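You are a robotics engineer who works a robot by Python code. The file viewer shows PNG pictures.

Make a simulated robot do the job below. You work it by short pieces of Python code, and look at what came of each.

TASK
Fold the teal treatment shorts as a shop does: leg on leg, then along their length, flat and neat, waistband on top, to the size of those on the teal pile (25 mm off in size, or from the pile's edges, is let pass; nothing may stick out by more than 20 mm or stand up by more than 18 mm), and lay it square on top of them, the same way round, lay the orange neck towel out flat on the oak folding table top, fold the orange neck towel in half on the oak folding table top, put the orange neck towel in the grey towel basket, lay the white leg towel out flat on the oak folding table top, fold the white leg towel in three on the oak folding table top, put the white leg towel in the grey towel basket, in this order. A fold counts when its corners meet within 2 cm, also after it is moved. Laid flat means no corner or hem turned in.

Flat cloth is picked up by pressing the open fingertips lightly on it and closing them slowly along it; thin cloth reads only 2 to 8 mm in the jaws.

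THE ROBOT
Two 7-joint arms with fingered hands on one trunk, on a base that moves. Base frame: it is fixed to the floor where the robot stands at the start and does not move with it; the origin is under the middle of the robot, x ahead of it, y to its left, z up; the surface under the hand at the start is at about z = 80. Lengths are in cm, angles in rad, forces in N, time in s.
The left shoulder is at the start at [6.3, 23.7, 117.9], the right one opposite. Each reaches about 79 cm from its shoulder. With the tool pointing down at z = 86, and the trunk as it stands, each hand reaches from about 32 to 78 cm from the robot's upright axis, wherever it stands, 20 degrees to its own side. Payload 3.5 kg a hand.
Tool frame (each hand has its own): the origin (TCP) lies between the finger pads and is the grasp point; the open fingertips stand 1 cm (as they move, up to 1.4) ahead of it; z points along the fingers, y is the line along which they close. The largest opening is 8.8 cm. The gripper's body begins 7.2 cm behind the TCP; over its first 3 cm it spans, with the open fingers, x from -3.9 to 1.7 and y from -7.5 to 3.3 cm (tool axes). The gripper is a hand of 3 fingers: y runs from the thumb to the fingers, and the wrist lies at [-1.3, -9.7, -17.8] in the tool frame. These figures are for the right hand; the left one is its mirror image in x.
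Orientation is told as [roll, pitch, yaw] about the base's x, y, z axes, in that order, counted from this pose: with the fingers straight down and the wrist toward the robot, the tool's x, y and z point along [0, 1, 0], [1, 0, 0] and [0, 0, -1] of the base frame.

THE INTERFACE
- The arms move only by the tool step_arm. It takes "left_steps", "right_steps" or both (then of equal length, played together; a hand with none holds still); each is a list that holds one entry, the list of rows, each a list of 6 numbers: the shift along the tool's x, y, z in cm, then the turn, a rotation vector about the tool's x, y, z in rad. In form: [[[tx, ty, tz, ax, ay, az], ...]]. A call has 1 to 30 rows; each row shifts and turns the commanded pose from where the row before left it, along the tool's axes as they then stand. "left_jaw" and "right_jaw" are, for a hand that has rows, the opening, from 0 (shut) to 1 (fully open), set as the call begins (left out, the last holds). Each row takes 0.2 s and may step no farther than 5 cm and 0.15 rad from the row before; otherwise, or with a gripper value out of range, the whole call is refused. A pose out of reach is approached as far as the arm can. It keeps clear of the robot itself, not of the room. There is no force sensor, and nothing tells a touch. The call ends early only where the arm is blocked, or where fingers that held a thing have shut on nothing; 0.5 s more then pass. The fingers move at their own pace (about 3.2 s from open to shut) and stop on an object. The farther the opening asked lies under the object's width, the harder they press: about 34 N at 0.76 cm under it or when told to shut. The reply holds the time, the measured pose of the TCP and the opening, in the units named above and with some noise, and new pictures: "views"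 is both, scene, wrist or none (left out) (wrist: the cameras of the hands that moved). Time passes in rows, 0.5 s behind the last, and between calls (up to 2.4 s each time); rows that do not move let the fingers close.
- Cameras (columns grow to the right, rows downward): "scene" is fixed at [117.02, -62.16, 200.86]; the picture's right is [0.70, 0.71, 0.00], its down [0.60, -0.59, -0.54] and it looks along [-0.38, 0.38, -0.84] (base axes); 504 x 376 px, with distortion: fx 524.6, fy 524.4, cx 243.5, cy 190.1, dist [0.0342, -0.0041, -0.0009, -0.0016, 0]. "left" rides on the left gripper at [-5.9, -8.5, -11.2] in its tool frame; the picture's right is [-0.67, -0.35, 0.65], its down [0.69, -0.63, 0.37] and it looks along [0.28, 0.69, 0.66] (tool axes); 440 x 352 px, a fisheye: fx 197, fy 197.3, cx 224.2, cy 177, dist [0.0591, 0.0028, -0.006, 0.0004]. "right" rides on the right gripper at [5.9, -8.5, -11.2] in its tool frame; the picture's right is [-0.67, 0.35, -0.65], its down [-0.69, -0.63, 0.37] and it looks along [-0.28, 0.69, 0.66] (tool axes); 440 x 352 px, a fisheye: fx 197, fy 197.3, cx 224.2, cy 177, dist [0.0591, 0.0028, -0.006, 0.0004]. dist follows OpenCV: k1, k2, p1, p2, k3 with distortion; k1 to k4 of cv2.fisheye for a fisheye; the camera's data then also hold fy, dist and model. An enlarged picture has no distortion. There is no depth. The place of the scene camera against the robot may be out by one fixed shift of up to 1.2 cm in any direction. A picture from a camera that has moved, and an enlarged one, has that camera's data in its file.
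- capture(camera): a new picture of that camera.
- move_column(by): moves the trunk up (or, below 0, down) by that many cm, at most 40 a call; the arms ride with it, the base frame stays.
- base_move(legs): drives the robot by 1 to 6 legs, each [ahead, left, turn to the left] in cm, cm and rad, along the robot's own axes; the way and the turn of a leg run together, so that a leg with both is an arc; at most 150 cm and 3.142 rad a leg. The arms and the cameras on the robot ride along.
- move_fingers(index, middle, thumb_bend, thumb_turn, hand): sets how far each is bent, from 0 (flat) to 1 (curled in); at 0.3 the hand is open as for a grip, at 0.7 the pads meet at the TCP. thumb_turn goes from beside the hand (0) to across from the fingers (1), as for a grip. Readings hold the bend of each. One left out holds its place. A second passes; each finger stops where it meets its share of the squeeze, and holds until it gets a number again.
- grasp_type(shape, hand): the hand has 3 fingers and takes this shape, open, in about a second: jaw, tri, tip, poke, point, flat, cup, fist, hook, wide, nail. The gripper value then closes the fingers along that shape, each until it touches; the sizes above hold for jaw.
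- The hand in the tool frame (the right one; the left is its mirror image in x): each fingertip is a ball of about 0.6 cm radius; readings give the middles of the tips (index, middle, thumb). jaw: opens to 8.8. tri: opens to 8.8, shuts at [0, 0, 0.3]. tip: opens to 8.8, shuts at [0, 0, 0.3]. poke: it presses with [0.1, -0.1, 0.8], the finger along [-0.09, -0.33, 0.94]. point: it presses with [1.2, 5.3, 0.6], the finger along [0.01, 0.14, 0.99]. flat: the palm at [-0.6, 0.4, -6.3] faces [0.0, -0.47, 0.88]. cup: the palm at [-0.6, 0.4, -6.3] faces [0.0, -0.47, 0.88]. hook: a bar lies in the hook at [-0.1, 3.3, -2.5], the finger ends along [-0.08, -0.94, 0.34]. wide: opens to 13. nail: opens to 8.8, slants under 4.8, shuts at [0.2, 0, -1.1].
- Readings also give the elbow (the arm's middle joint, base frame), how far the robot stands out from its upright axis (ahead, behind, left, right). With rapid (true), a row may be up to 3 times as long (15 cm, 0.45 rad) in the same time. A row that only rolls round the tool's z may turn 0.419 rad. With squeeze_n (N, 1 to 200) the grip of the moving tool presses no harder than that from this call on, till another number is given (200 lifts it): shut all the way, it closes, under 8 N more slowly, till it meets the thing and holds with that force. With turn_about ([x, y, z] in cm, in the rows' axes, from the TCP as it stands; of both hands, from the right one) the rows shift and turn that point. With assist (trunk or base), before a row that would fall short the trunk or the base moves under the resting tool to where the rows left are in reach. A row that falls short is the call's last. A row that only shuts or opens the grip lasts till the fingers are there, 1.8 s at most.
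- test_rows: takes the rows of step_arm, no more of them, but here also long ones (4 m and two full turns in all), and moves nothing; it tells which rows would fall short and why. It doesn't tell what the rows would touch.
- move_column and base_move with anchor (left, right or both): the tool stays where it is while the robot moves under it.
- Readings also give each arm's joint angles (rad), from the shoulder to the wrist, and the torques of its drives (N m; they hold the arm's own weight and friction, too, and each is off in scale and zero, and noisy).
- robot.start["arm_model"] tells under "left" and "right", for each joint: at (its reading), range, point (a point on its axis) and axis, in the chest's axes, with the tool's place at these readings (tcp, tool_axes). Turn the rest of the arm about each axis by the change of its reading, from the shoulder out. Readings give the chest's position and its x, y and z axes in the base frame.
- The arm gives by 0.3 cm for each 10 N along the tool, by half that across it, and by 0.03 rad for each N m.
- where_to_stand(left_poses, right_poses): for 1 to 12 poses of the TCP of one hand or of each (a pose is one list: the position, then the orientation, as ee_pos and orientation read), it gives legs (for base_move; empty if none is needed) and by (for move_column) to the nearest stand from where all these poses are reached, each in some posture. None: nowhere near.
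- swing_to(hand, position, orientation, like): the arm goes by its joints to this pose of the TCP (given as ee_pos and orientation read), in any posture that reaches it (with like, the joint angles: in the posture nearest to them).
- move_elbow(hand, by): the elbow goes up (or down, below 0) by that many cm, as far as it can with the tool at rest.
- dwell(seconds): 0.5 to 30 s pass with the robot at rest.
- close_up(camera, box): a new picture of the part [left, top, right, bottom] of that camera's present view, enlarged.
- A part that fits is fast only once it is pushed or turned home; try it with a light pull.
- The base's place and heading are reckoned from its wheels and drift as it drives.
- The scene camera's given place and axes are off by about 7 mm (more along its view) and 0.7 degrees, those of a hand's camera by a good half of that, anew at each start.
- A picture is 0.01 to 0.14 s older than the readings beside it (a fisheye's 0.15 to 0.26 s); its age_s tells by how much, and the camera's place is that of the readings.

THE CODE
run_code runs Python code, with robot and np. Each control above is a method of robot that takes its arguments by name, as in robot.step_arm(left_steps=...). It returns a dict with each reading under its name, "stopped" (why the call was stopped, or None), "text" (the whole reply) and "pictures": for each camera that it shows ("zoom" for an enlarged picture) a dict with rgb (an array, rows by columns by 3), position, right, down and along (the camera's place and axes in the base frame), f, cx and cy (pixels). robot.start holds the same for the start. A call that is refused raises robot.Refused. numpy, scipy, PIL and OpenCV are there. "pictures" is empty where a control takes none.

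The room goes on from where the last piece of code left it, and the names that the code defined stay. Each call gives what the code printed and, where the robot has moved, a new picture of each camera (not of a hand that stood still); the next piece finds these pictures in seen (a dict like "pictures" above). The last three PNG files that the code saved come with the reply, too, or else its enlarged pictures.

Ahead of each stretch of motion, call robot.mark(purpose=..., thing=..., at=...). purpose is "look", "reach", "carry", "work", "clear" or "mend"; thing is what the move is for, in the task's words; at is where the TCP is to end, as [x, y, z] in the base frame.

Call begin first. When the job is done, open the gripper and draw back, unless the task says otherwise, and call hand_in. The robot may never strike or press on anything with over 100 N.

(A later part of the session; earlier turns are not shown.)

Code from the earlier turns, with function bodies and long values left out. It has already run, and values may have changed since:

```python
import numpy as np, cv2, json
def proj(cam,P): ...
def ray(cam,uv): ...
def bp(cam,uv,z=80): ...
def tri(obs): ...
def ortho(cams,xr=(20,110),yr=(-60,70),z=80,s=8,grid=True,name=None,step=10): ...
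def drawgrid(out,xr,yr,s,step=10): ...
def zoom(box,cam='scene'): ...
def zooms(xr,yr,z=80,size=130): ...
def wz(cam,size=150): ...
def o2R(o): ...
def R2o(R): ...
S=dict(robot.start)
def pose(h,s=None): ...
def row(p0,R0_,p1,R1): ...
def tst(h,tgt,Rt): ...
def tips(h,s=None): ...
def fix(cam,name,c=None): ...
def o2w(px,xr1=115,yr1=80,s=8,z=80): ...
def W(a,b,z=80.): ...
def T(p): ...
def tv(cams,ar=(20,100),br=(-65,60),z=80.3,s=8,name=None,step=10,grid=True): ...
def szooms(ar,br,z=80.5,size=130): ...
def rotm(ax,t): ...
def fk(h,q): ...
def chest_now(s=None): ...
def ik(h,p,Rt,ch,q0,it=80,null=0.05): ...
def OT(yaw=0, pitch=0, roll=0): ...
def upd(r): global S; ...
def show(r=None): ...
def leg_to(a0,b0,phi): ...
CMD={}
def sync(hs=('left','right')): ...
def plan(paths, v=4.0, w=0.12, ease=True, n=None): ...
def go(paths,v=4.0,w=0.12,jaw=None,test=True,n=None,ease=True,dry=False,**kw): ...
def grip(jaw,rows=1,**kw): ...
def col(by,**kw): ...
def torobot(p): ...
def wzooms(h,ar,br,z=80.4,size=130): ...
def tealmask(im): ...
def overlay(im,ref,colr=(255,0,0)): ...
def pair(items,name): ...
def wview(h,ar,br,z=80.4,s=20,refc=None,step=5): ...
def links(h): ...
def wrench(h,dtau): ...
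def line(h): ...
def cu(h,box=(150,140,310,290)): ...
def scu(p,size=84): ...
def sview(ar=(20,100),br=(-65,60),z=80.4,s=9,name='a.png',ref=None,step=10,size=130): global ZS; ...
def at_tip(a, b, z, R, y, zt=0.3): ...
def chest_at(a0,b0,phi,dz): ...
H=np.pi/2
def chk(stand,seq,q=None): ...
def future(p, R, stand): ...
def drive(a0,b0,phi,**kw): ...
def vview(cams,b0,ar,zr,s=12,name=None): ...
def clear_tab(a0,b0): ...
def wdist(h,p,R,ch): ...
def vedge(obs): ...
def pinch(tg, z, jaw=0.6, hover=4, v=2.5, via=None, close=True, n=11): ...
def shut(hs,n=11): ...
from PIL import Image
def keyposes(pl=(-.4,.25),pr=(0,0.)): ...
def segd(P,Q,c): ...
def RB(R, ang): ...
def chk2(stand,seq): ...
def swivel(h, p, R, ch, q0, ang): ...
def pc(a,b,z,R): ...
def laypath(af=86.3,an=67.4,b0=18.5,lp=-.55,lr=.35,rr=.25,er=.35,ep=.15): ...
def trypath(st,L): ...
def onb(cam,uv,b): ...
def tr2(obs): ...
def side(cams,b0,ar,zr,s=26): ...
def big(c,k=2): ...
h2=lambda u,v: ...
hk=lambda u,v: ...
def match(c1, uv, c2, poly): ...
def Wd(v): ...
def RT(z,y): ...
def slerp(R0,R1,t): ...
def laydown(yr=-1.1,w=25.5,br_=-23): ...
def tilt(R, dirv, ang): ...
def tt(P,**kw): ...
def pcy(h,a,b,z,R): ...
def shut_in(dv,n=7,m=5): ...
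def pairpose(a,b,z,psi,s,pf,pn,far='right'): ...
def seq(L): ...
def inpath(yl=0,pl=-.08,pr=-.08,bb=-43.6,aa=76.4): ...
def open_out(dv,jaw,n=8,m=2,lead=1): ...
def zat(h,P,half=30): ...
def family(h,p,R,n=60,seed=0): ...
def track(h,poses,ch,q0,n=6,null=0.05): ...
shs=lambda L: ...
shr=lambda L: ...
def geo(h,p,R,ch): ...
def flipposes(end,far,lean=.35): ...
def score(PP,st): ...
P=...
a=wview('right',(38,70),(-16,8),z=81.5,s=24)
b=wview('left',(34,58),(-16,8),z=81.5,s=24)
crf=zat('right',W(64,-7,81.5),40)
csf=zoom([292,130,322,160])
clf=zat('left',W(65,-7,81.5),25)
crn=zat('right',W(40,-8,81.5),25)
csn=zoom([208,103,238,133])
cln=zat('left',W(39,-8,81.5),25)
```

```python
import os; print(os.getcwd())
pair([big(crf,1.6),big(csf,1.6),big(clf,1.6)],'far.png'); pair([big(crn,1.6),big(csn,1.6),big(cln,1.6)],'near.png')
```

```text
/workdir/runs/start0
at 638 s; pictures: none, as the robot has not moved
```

View /workdir/runs/start0/far.png

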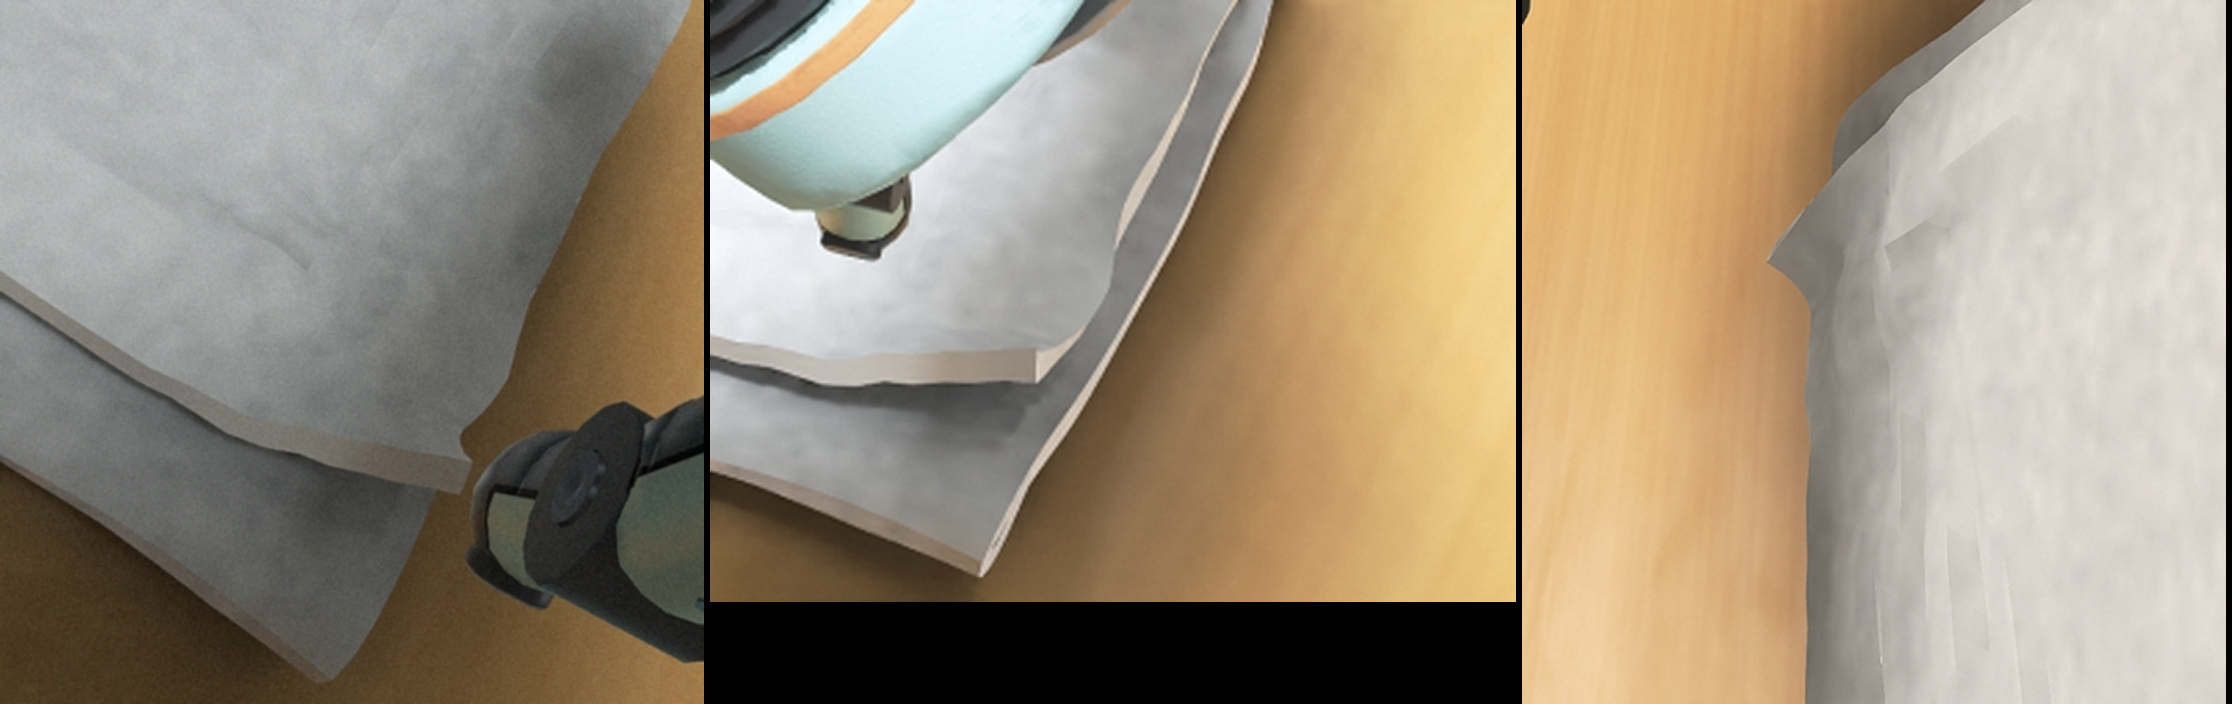

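View /workdir/runs/start0/near.png

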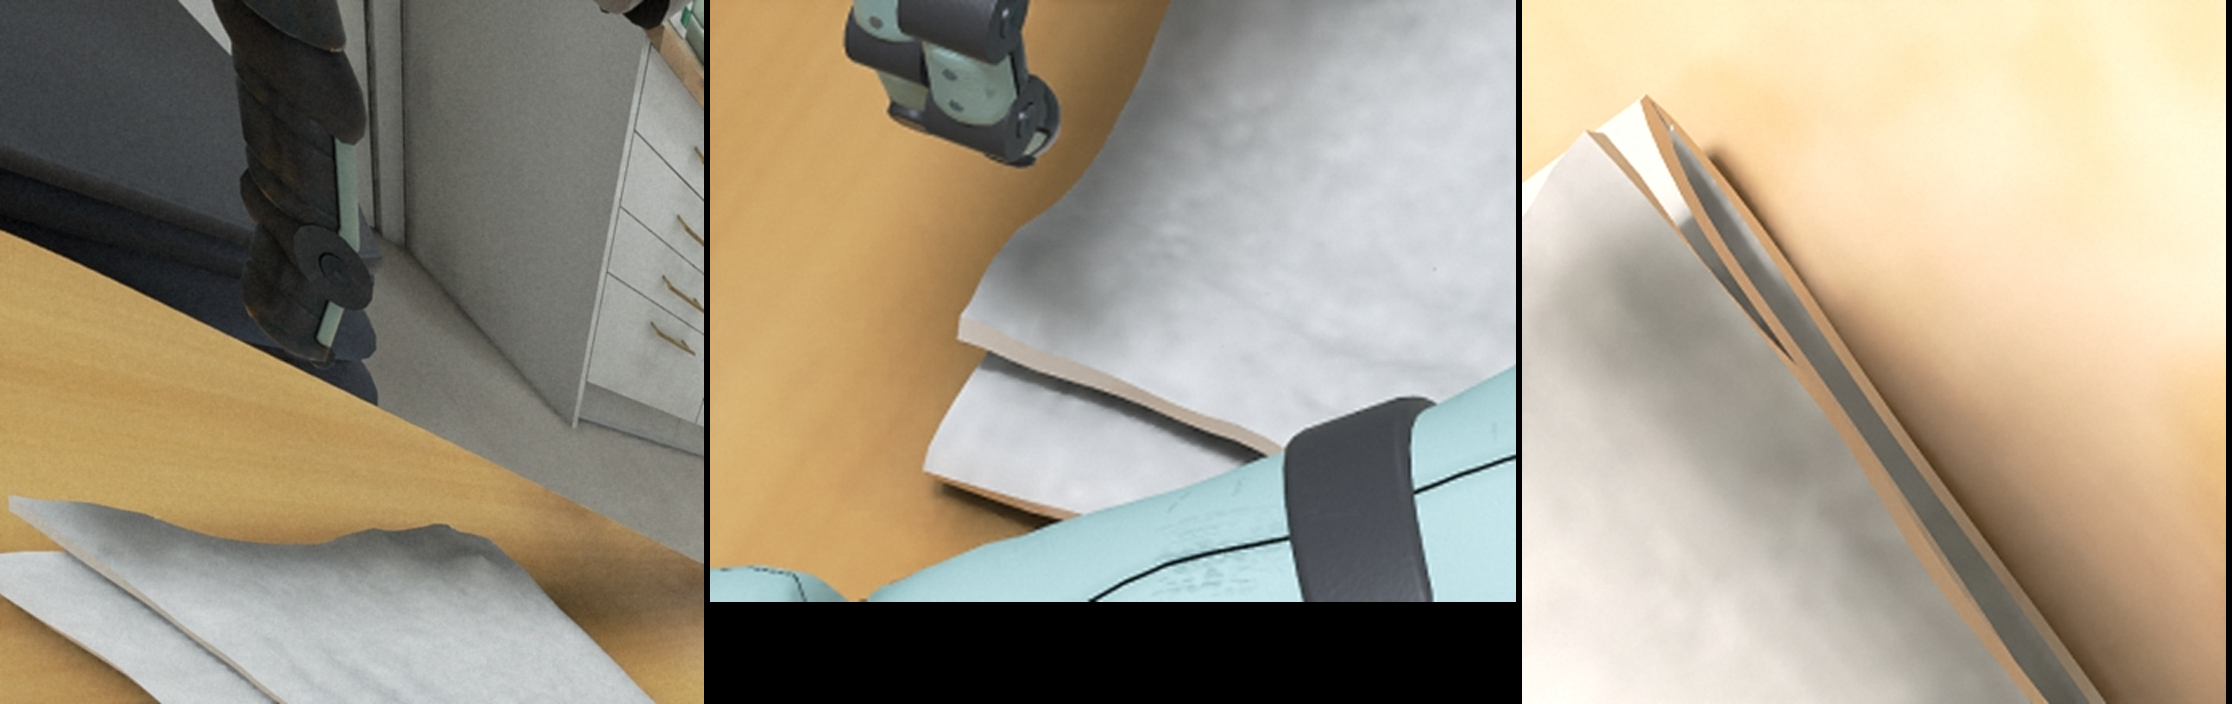

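```python
def sh(c,d=(0.,.7,0.)):
    c2=dict(c); c2['position']=np.array(c['position'])+Wd(d); return c2
q=lambda u,v,o=0:((u-o)/1.6,v/1.6)
o1,o2=710,1522
Bf=[(crf,q(466,476)),(sh(csf),q(1036,364,o1)),(clf,q(1768,262,o2))]
Ff=[(crf,q(324,680)),(sh(csf),q(983,570,o1))]
print('far B',tr2(Bf),tr2(Bf[:2]),tr2(Bf[1:]),tr2([Bf[0],Bf[2]])); print('far fold',tr2(Ff))
Bn=[(crn,q(10,503)),(sh(csn),q(959,327,o1)),(cln,q(1594,132,o2))]
Fn=[(sh(csn),q(925,470,o1)),(cln,q(1647,100,o2))]
print('near B',tr2(Bn),tr2(Bn[:2]),tr2(Bn[1:]),tr2([Bn[0],Bn[2]])); print('near fold',tr2(Fn))
```

```text
far B (array([65.8, -8.6, 83.4]), (array([0.51, 0.29, 0.8 ]),)) (array([65.6, -8.8, 83.1]), (array([0.1, 0.1]),)) (array([66. , -8.4, 83.6]), (array([0.54, 0.54]),)) (array([65.9, -8.5, 83.5]), (array([0.65, 0.65]),))
far fold (array([ 66. , -11.1,  81.3]), (array([0.08, 0.08]),))
near B (array([ 39.2, -10.3,  83.2]), (array([0.37, 0.59, 0.61]),)) (array([ 38.6, -10.1,  82.6]), (array([0.33, 0.33]),)) (array([ 39.2, -10.1,  83.4]), (array([0.55, 0.55]),)) (array([ 39.6, -10.4,  83. ]), (array([0.37, 0.37]),))
near fold (array([ 39.2, -11.2,  81.4]), (array([0.57, 0.57]),))
at 638 s; pictures: none, as the robot has not moved
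```

```python
robot.mark(purpose='work',thing='white leg towel',at=W(64,-9,81.6).round(1).tolist())
Rr=OT(H,-.05); Rl=OT(-H,-.05)
go({'right':[(W(64.0,-6.6,85.5),Rr),(W(63.9,-6.3,82.8),Rr)],'left':[(W(40.8,-7.3,85.5),Rl),(W(40.9,-7.1,82.8),Rl)]},n=10,jaw={'right':0.1,'left':0.1})
go({'right':[(W(63.9,-6.3,81.6),Rr)],'left':[(W(40.9,-7.1,81.6),Rl)]},v=.5,test=False)
for h in ('right','left'): print(line(h),S[h+'_fingertips'])
def ends(name):
    a=wview('right',(56,70),(-15,6),z=81.3,s=34); b=wview('left',(35,49),(-15,6),z=81.3,s=34); pair([a,b],name)
ends('b.png')
pair([big(zat('right',W(64,-8,81.5),45),1.6),big(zoom([292,130,322,160]),1.6),big(zat('left',W(39,-6,81.5),45),1.6)],'c.png')
```

```text
r z 81.87 dz 0.27 a 63.89 b -6.38 tq [12.32, 5.58, 3.26, 1.72, -0.03, -0.11, 0.02] tipz [81.71 81.67 81.58] [[0.51, 1.08, 0.22], [-0.94, 1.04, 0.26], [-0.03, -1.14, 0.23]]
l z 81.86 dz 0.26 a 40.88 b -7.20 tq [10.91, 1.96, 3.58, 1.13, -0.17, -0.49, 0.08] tipz [81.49 81.61 81.6 ] [[-0.47, 0.97, 0.42], [0.89, 0.97, 0.3], [-0.06, -1.12, 0.2]]
at 642 s; pictures: scene, right, left, b.png
```

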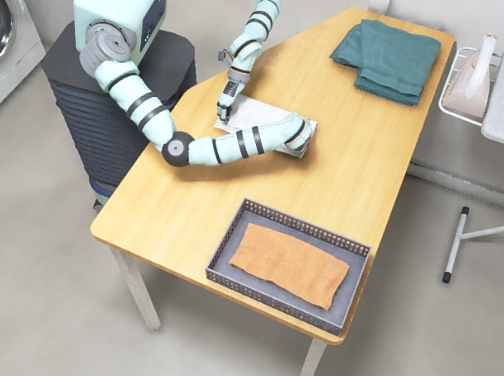

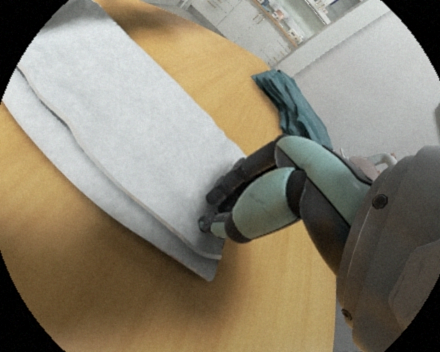

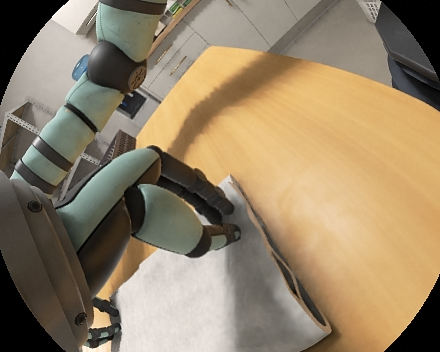

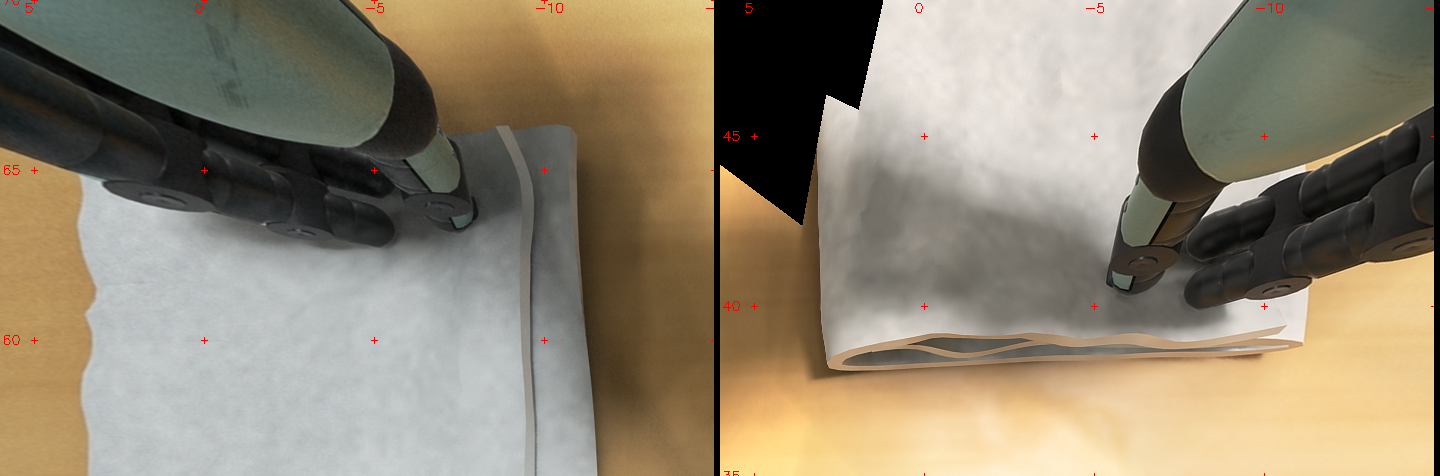

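```python
go({'right':[(W(63.9,-6.35,81.87),Rr),(W(63.95,-7.8,81.87),Rr)],'left':[(W(40.9,-7.15,81.87),Rl),(W(40.9,-8.3,81.87),Rl)]},n=7,test=False)
for h in ('right','left'): print(line(h))
ends('b.png')
```

```text
r z 82.02 dz 0.15 a 63.94 b -7.85 tq [13.14, 8.06, 4.34, 1.87, -0.05, -0.1, 0.01] tipz [81.72 81.81 81.73]
l z 81.96 dz 0.09 a 40.89 b -8.36 tq [12.01, 2.25, 5.37, 1.81, -0.1, 0.07, 0.11] tipz [81.73 81.76 81.8 ]
at 643 s; pictures: scene, right, left, b.png
```

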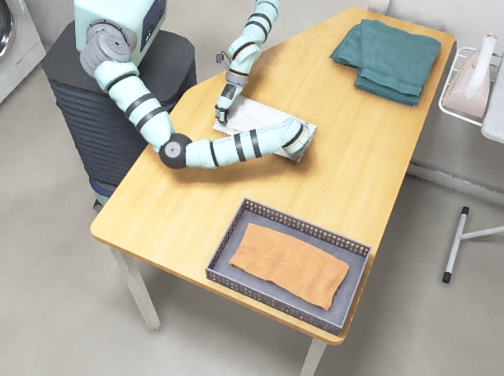

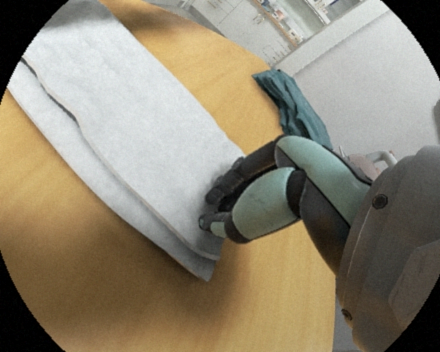

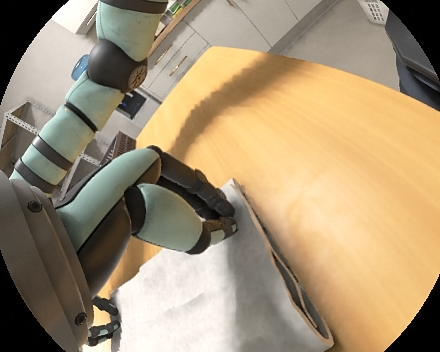

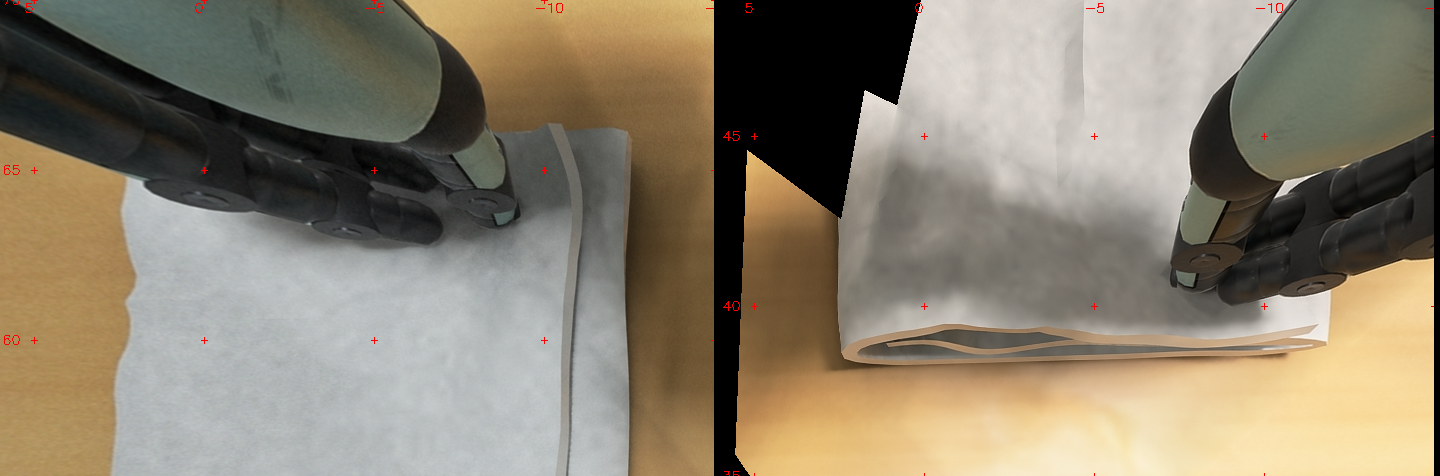

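```python
robot.mark(purpose='mend',thing='white leg towel',at=W(64.4,-10.5,83).round(1).tolist())
Rr=OT(H,-.35)
P={'right':[(W(64.0,-8.0,83.8),OT(H,-.1)),(W(64.3,-11.4,85.3),Rr)]}
print(tt(P,v=1.2,w=.07)); track('right',[CMD['right']]+P['right']+[(W(64.3,-11.4,82.8),Rr)],chest_now(),S['right_joint angles'])
go({'right':[P['right'][0]]},v=1.2,test=False)
go({'right':[P['right'][1]]},n=8,jaw={'right':.4}); show(); print([T(t).round(1) for t in tips('right')])
crf=zat('right',W(64,-10,81.5),36); csf=zoom([290,133,320,163]); clf=zat('left',W(65,-9,81.5),22)
pair([big(crf,1.6),big(csf,1.6),big(clf,1.6)],'far2.png')
```

```text
[]
   r [64. -8. 84.] err 0.0 0.00 q [ 1.13  0.77 -0.44  1.24  2.12 -1.71 -0.46] m 0.75 elb [ 40. -32.  95.]
   r [ 64. -11.  85.] err 0.0 0.00 q [ 1.01  0.75 -0.19  1.17  2.27 -1.78 -0.59] m 0.59 elb [ 38. -33.  92.]
   r [ 64. -11.  83.] err 0.0 0.00 q [ 0.98  0.68 -0.11  1.14  2.2  -1.83 -0.62] m 0.66 elb [ 38. -32.  90.]
left T [40.89 -8.37 81.95] rpy [-0.002 -0.054 -1.571] w 0.53 q [1.5, 0.4, -1.22, 1.75, 1.68, -1.1, 0.16] elb [36. 30. 98.]
right T [ 64.31 -11.59  85.24] rpy [ 0.004 -0.349  1.57 ] w 3.23 q [1.03, 0.84, -0.34, 1.2, 2.36, -1.67, -0.65] elb [ 38. -35.  94.]
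t 646.2 base [0.6 0.2] 9.2 chest [4.55, 2.7, 106.3] pitch 0.254 travel [-14.6, 30.8] stopped None
[array([63.8, -9. , 85.6]), array([65.3, -9.2, 85.8]), array([ 64.3, -13.8,  84.1])]
at 646 s; pictures: scene, right
```

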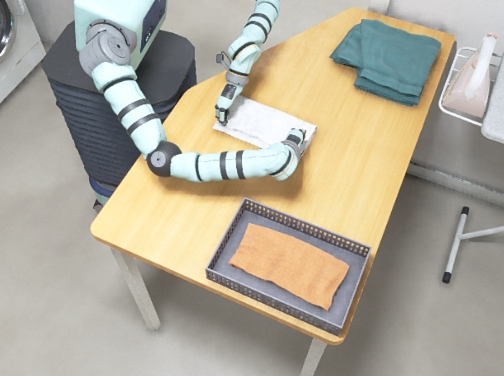

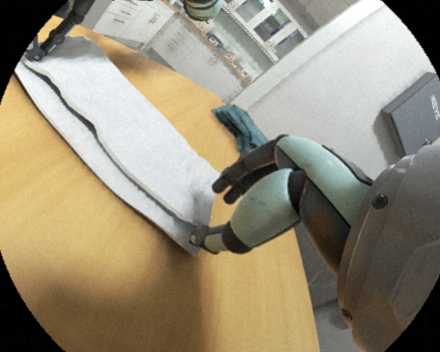

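View /workdir/runs/start0/far2.png

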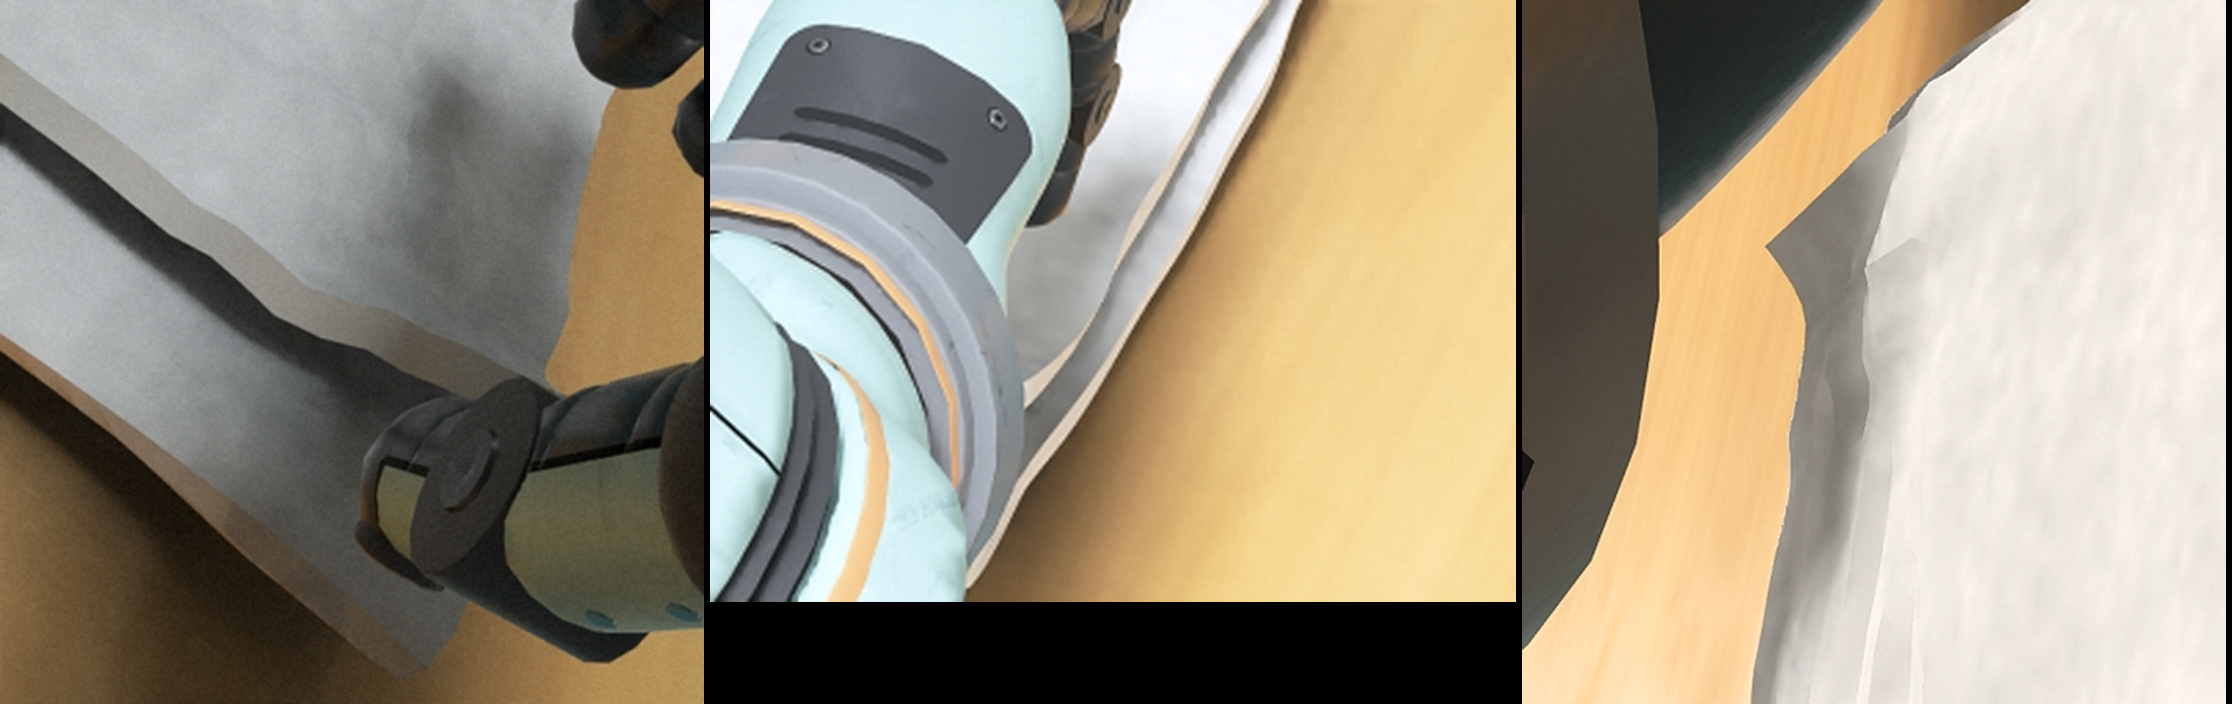

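```python
k=1.6
Lh=[(1767-o2,246),(1810-o2,203),(1865-o2,152),(1905-o2,120),(1930-o2,82),(2030-o2,5)]
for uv in [(550,385),(440,335),(330,297),(280,268),(180,200),(50,92)]:
    print(uv,match(crf,uv,clf,Lh),[T(bp(crf,hk(*uv),z)).round(1) for z in (82,82.5,83)])
for uv in [(410,670),(250,540),(100,425)]: print('fold',[T(bp(crf,hk(*uv),z)).round(1) for z in (80.8,81.2)])
print('corner s-l',tr2([(sh(csf),q(1015,398,o1)),(clf,q(1767,246,o2))]))
print('thumb px',np.array(proj(crf,tips('right')[2][None]))*1.6)
k=2.4
```

```text
(550, 385) (np.float64(0.0), array([ 65.2, -10.7,  82.9]), array([341., 154.])) [array([65.9, -9.4, 82. ]), array([ 65.5, -10.1,  82.5]), array([ 65.2, -10.7,  83. ])]
(440, 335) (np.float64(0.0), array([ 64. , -10.9,  82.7]), array([397.,  99.])) [array([ 64.4, -10. ,  82. ]), array([ 64.2, -10.6,  82.5]), array([ 63.9, -11.2,  83. ])]
(330, 297) (np.float64(0.0), array([ 63. , -11.2,  82.4]), array([453.,  47.])) [array([ 63.2, -10.6,  82. ]), array([ 63. , -11.2,  82.5]), array([ 62.7, -11.8,  83. ])]
(280, 268) (np.float64(0.0), array([ 62.5, -11.2,  82.3]), array([477.,  29.])) [array([ 62.6, -10.8,  82. ]), array([ 62.4, -11.4,  82.5]), array([ 62.2, -12. ,  83. ])]
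(180, 200) (np.float64(0.09), array([ 61.4, -11.1,  82.2]), array([508.,   5.])) [array([ 61.4, -11. ,  82. ]), array([ 61.3, -11.6,  82.5]), array([ 61.2, -12.1,  83. ])]
(50, 92) (np.float64(0.48), array([ 60.2, -10.8,  82.4]), array([508.,   5.])) [array([ 59.9, -11. ,  82. ]), array([ 59.9, -11.6,  82.5]), array([ 59.8, -12.2,  83. ])]
fold [array([ 66. , -12.4,  80.8]), array([ 65.7, -12.8,  81.2])]
fold [array([ 63.9, -12.4,  80.8]), array([ 63.8, -12.8,  81.2])]
fold [array([ 62.2, -12.4,  80.8]), array([ 62.1, -12.8,  81.2])]
corner s-l (array([ 65.8, -10.2,  83.5]), (array([0.53, 0.53]),))
thumb px [[500.79511033 522.42913119]]
at 646 s; pictures: none, as the robot has not moved
```

```python
th=lambda a,b,z: at_tip(a,b,z,Rr,-2.33,.25)
P={'right':[th(64.5,-12.9,82.2),th(64.5,-11.8,81.85),th(64.5,-9.9,81.8)]}
go(P,v=.8,test=False); show(); print(line('right'),[T(t).round(1) for t in tips('right')])
crf=zat('right',W(64,-10,81.5),45); csf=zoom([290,133,320,163]); clf=zat('left',W(65,-9,82),22)
pair([big(crf,1.6),big(clf,1.6)],'far3.png')
```

```text
left T [40.9  -8.36 81.95] rpy [-0.002 -0.054 -1.571] w 0.53 q [1.5, 0.4, -1.22, 1.75, 1.68, -1.1, 0.16] elb [36. 30. 98.]
right T [64.5 -7.9 82.9] rpy [ 0.002 -0.347  1.57 ] w 3.23 q [1.04, 0.76, -0.36, 1.18, 2.26, -1.6, -0.68] elb [ 39. -33.  93.]
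t 648.0 base [0.6 0.2] 9.1 chest [4.54, 2.73, 106.3] pitch 0.254 travel [-14.6, 30.8] stopped None
r z 82.90 dz 0.07 a 64.50 b -7.90 tq [14.08, 7.65, 5.0, 3.32, 0.32, 0.29, 0.02] tipz [83.28 83.47 81.73] [array([64. , -5.4, 83.3]), array([65.5, -5.6, 83.5]), array([ 64.5, -10.1,  81.7])]
at 648 s; pictures: scene, right, far3.png
```

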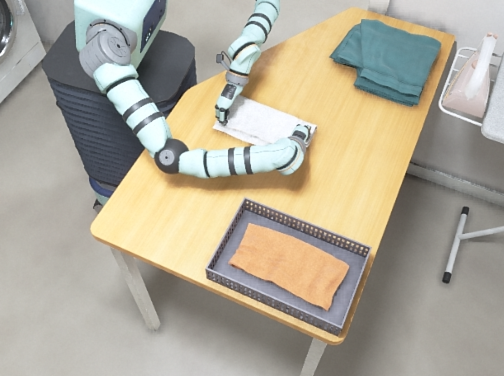

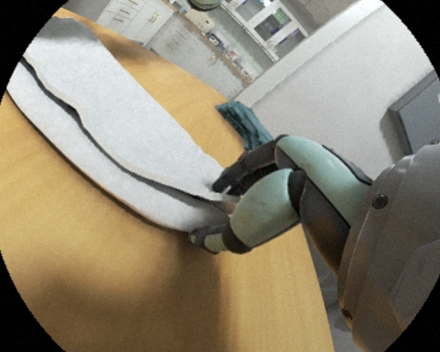

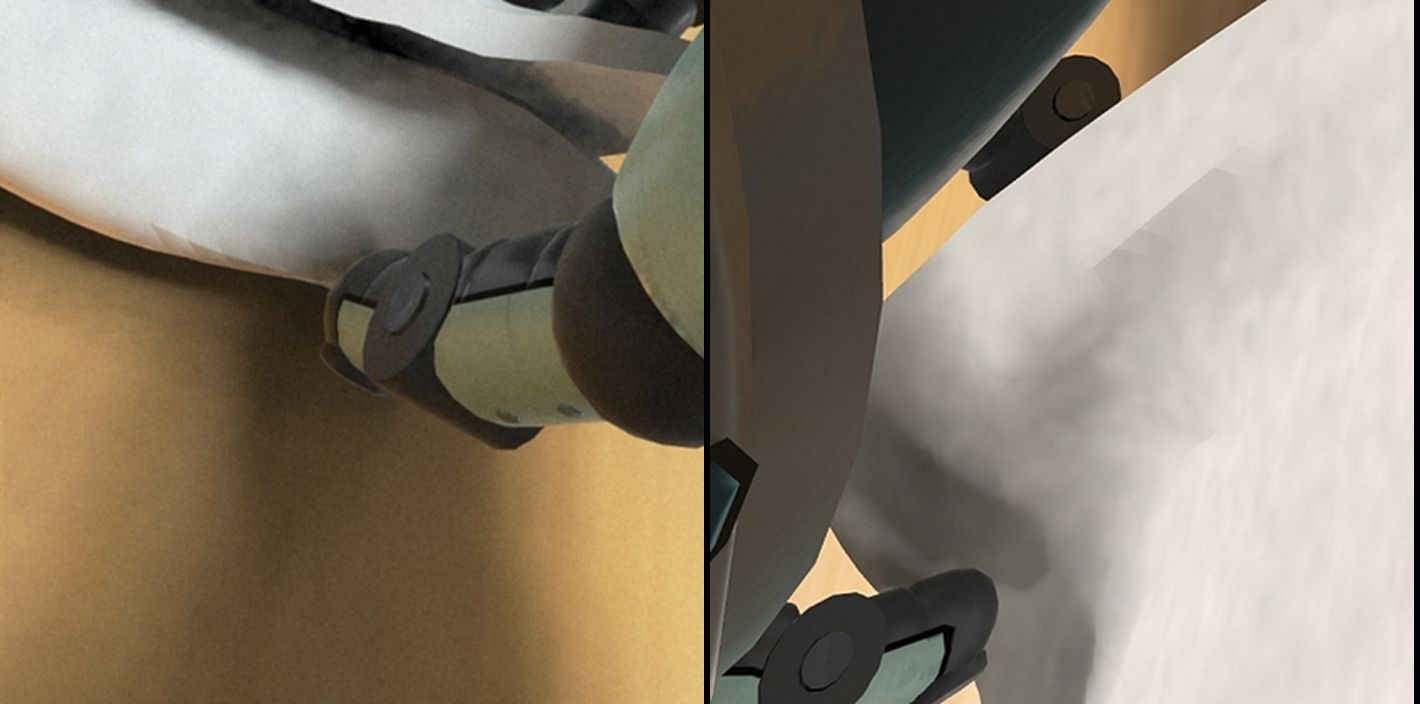

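```python
crf=zoom((130,130,280,280),'right'); csf=zoom([280,112,330,162]); clf=zat('left',W(64,-7,83),40)
pair([big(crf,1.7),big(csf,1.7),big(clf,1.7)],'far4.png')
a=wview('right',(45,70),(-16,6),z=81.0,s=30); Image.fromarray(a).save('w4.png')
```

```text
at 648 s; pictures: w4.png
```

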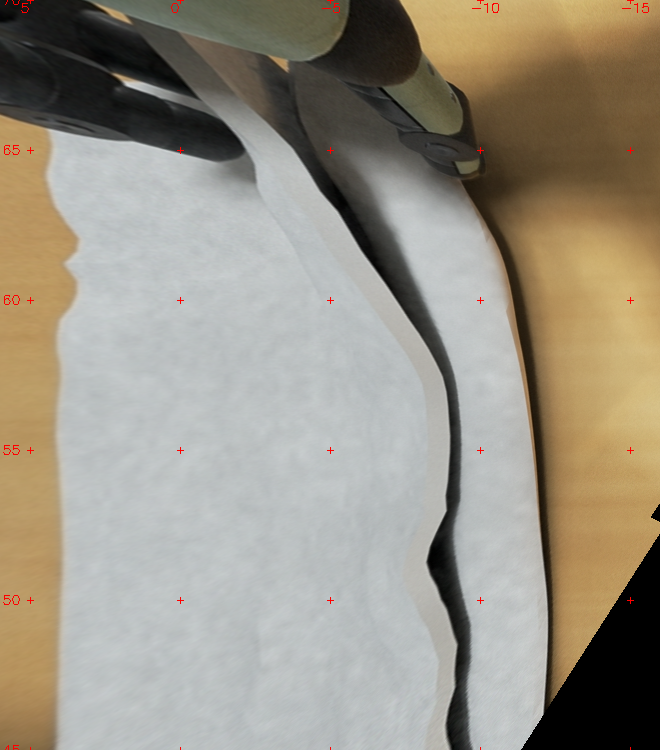

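View /workdir/runs/start0/far4.png

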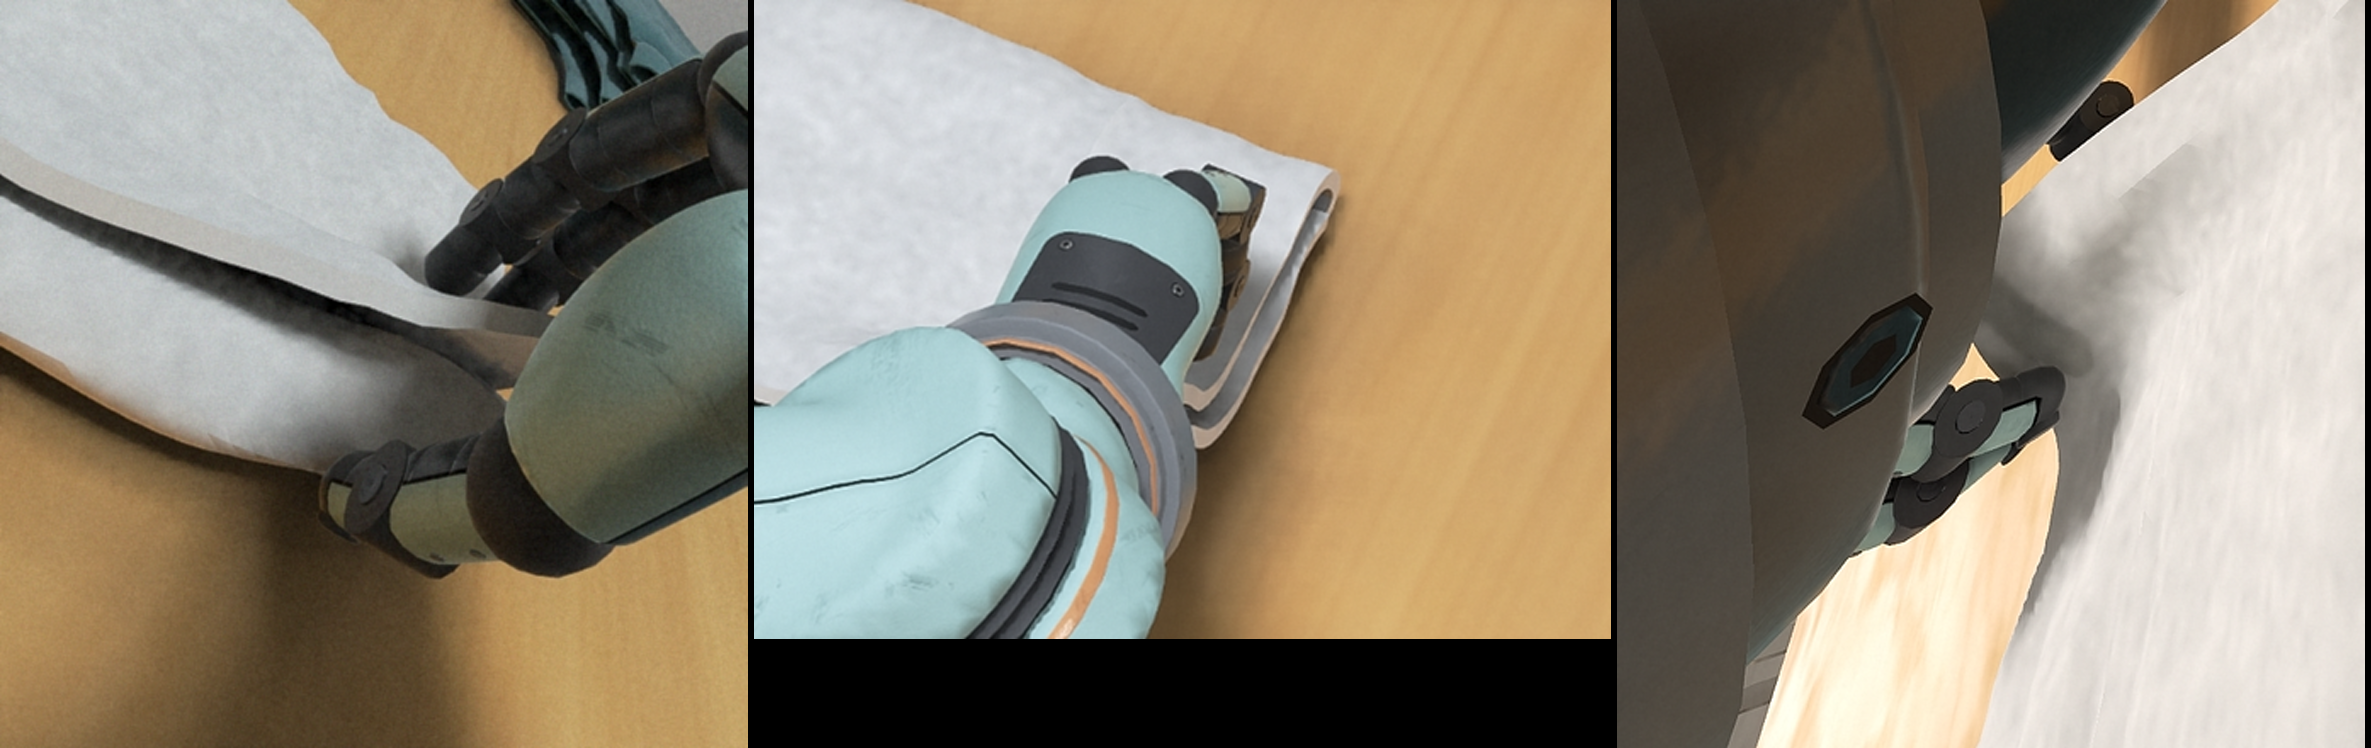

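```python
go({'right':[th(64.5,-9.85,82.3),th(64.5,-9.55,82.8)]},v=.35,test=False); print(line('right'),[T(t).round(1) for t in tips('right')])
robot.dwell(seconds=.5)
crf=zoom((130,130,280,280),'right'); csf=zoom([280,112,330,162]); clf=zat('left',W(64,-7,83),40)
pair([big(crf,1.5),big(csf,1.5),big(clf,1.5)],'far5.png')
```

```text
r z 83.84 dz 0.01 a 64.49 b -7.58 tq [13.75, 7.95, 4.8, 3.16, 0.26, 0.31, 0.03] tipz [84.22 84.41 82.66] [array([64. , -5. , 84.2]), array([65.5, -5.2, 84.4]), array([64.5, -9.8, 82.7])]
at 650 s; pictures: scene, right
```

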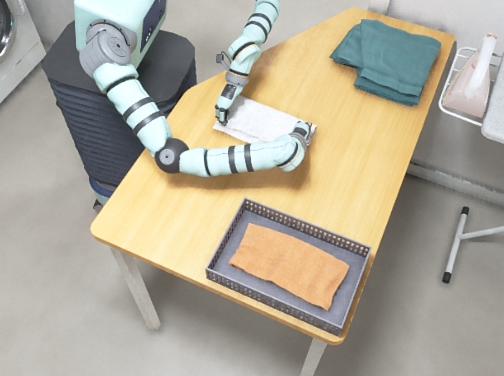

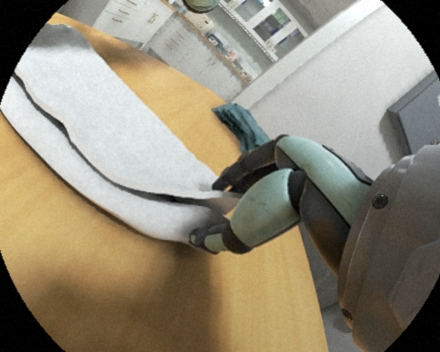

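View /workdir/runs/start0/far5.png

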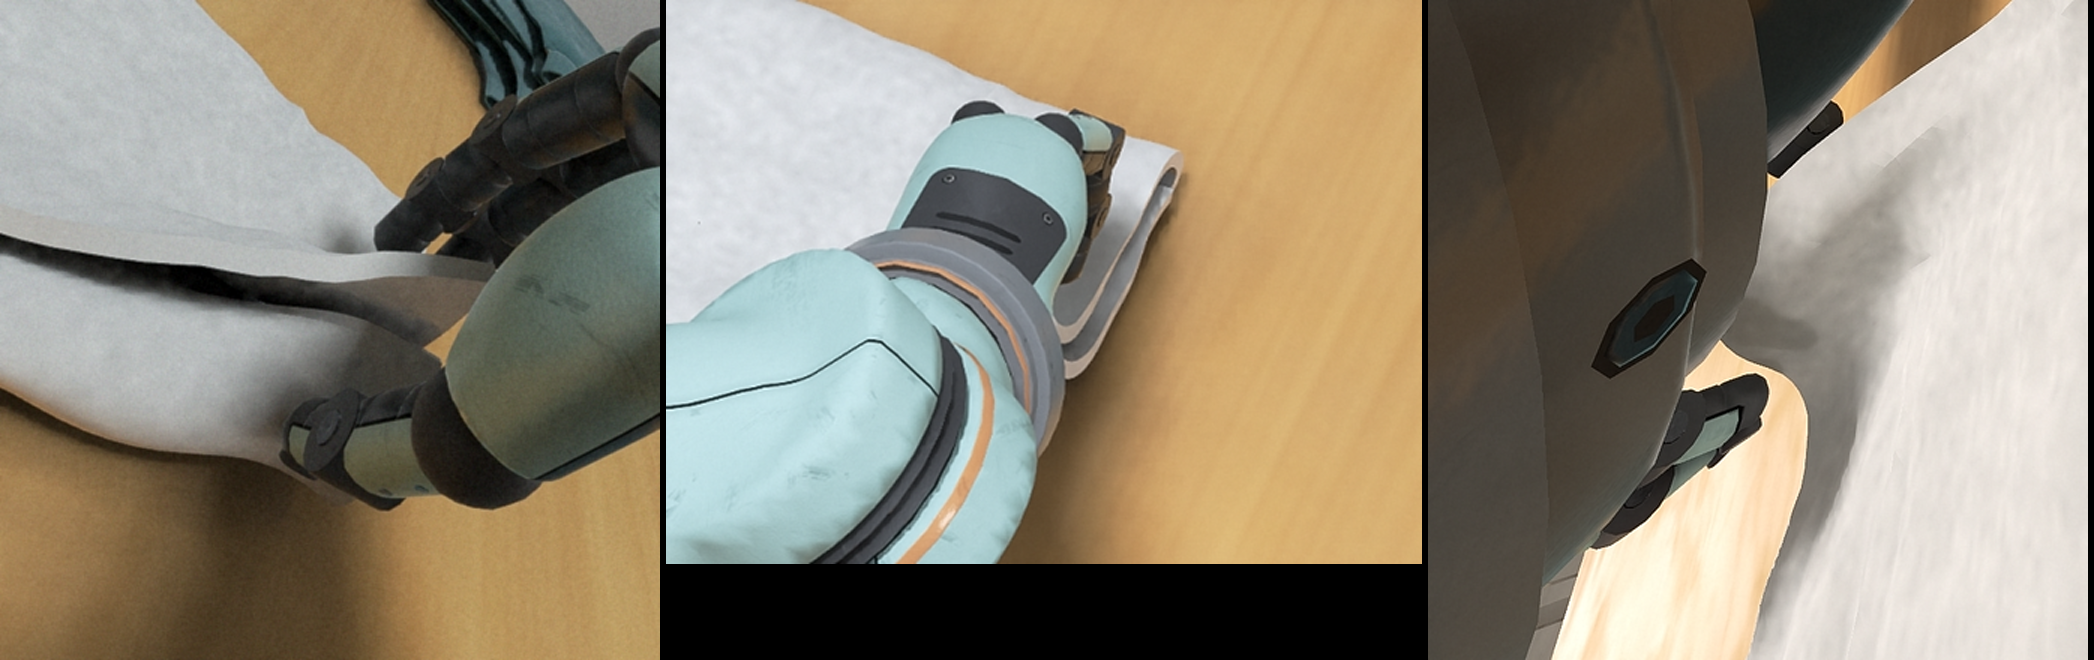

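```python
go({'right':[th(64.5,-11.2,82.4),th(64.5,-12.9,82.3),th(64.5,-13.8,83.2)]},v=.8,test=False); print(line('right'),[T(t).round(1) for t in tips('right')])
robot.dwell(seconds=.5)
crf=zoom((150,160,270,280),'right'); csf=zoom([280,120,325,165]); clf=zat('left',W(65,-9,82),24)
pair([big(crf,1.6),big(csf,1.6),big(clf,1.6)],'far6.png')
```

```text
r z 84.23 dz -0.00 a 64.44 b -11.77 tq [13.43, 9.15, 4.97, 3.3, 0.35, 0.22, 0.05] tipz [84.61 84.8  83.05] [array([63.9, -9.2, 84.6]), array([65.5, -9.4, 84.8]), array([ 64.5, -14. ,  83.1])]
at 652 s; pictures: scene, right
```

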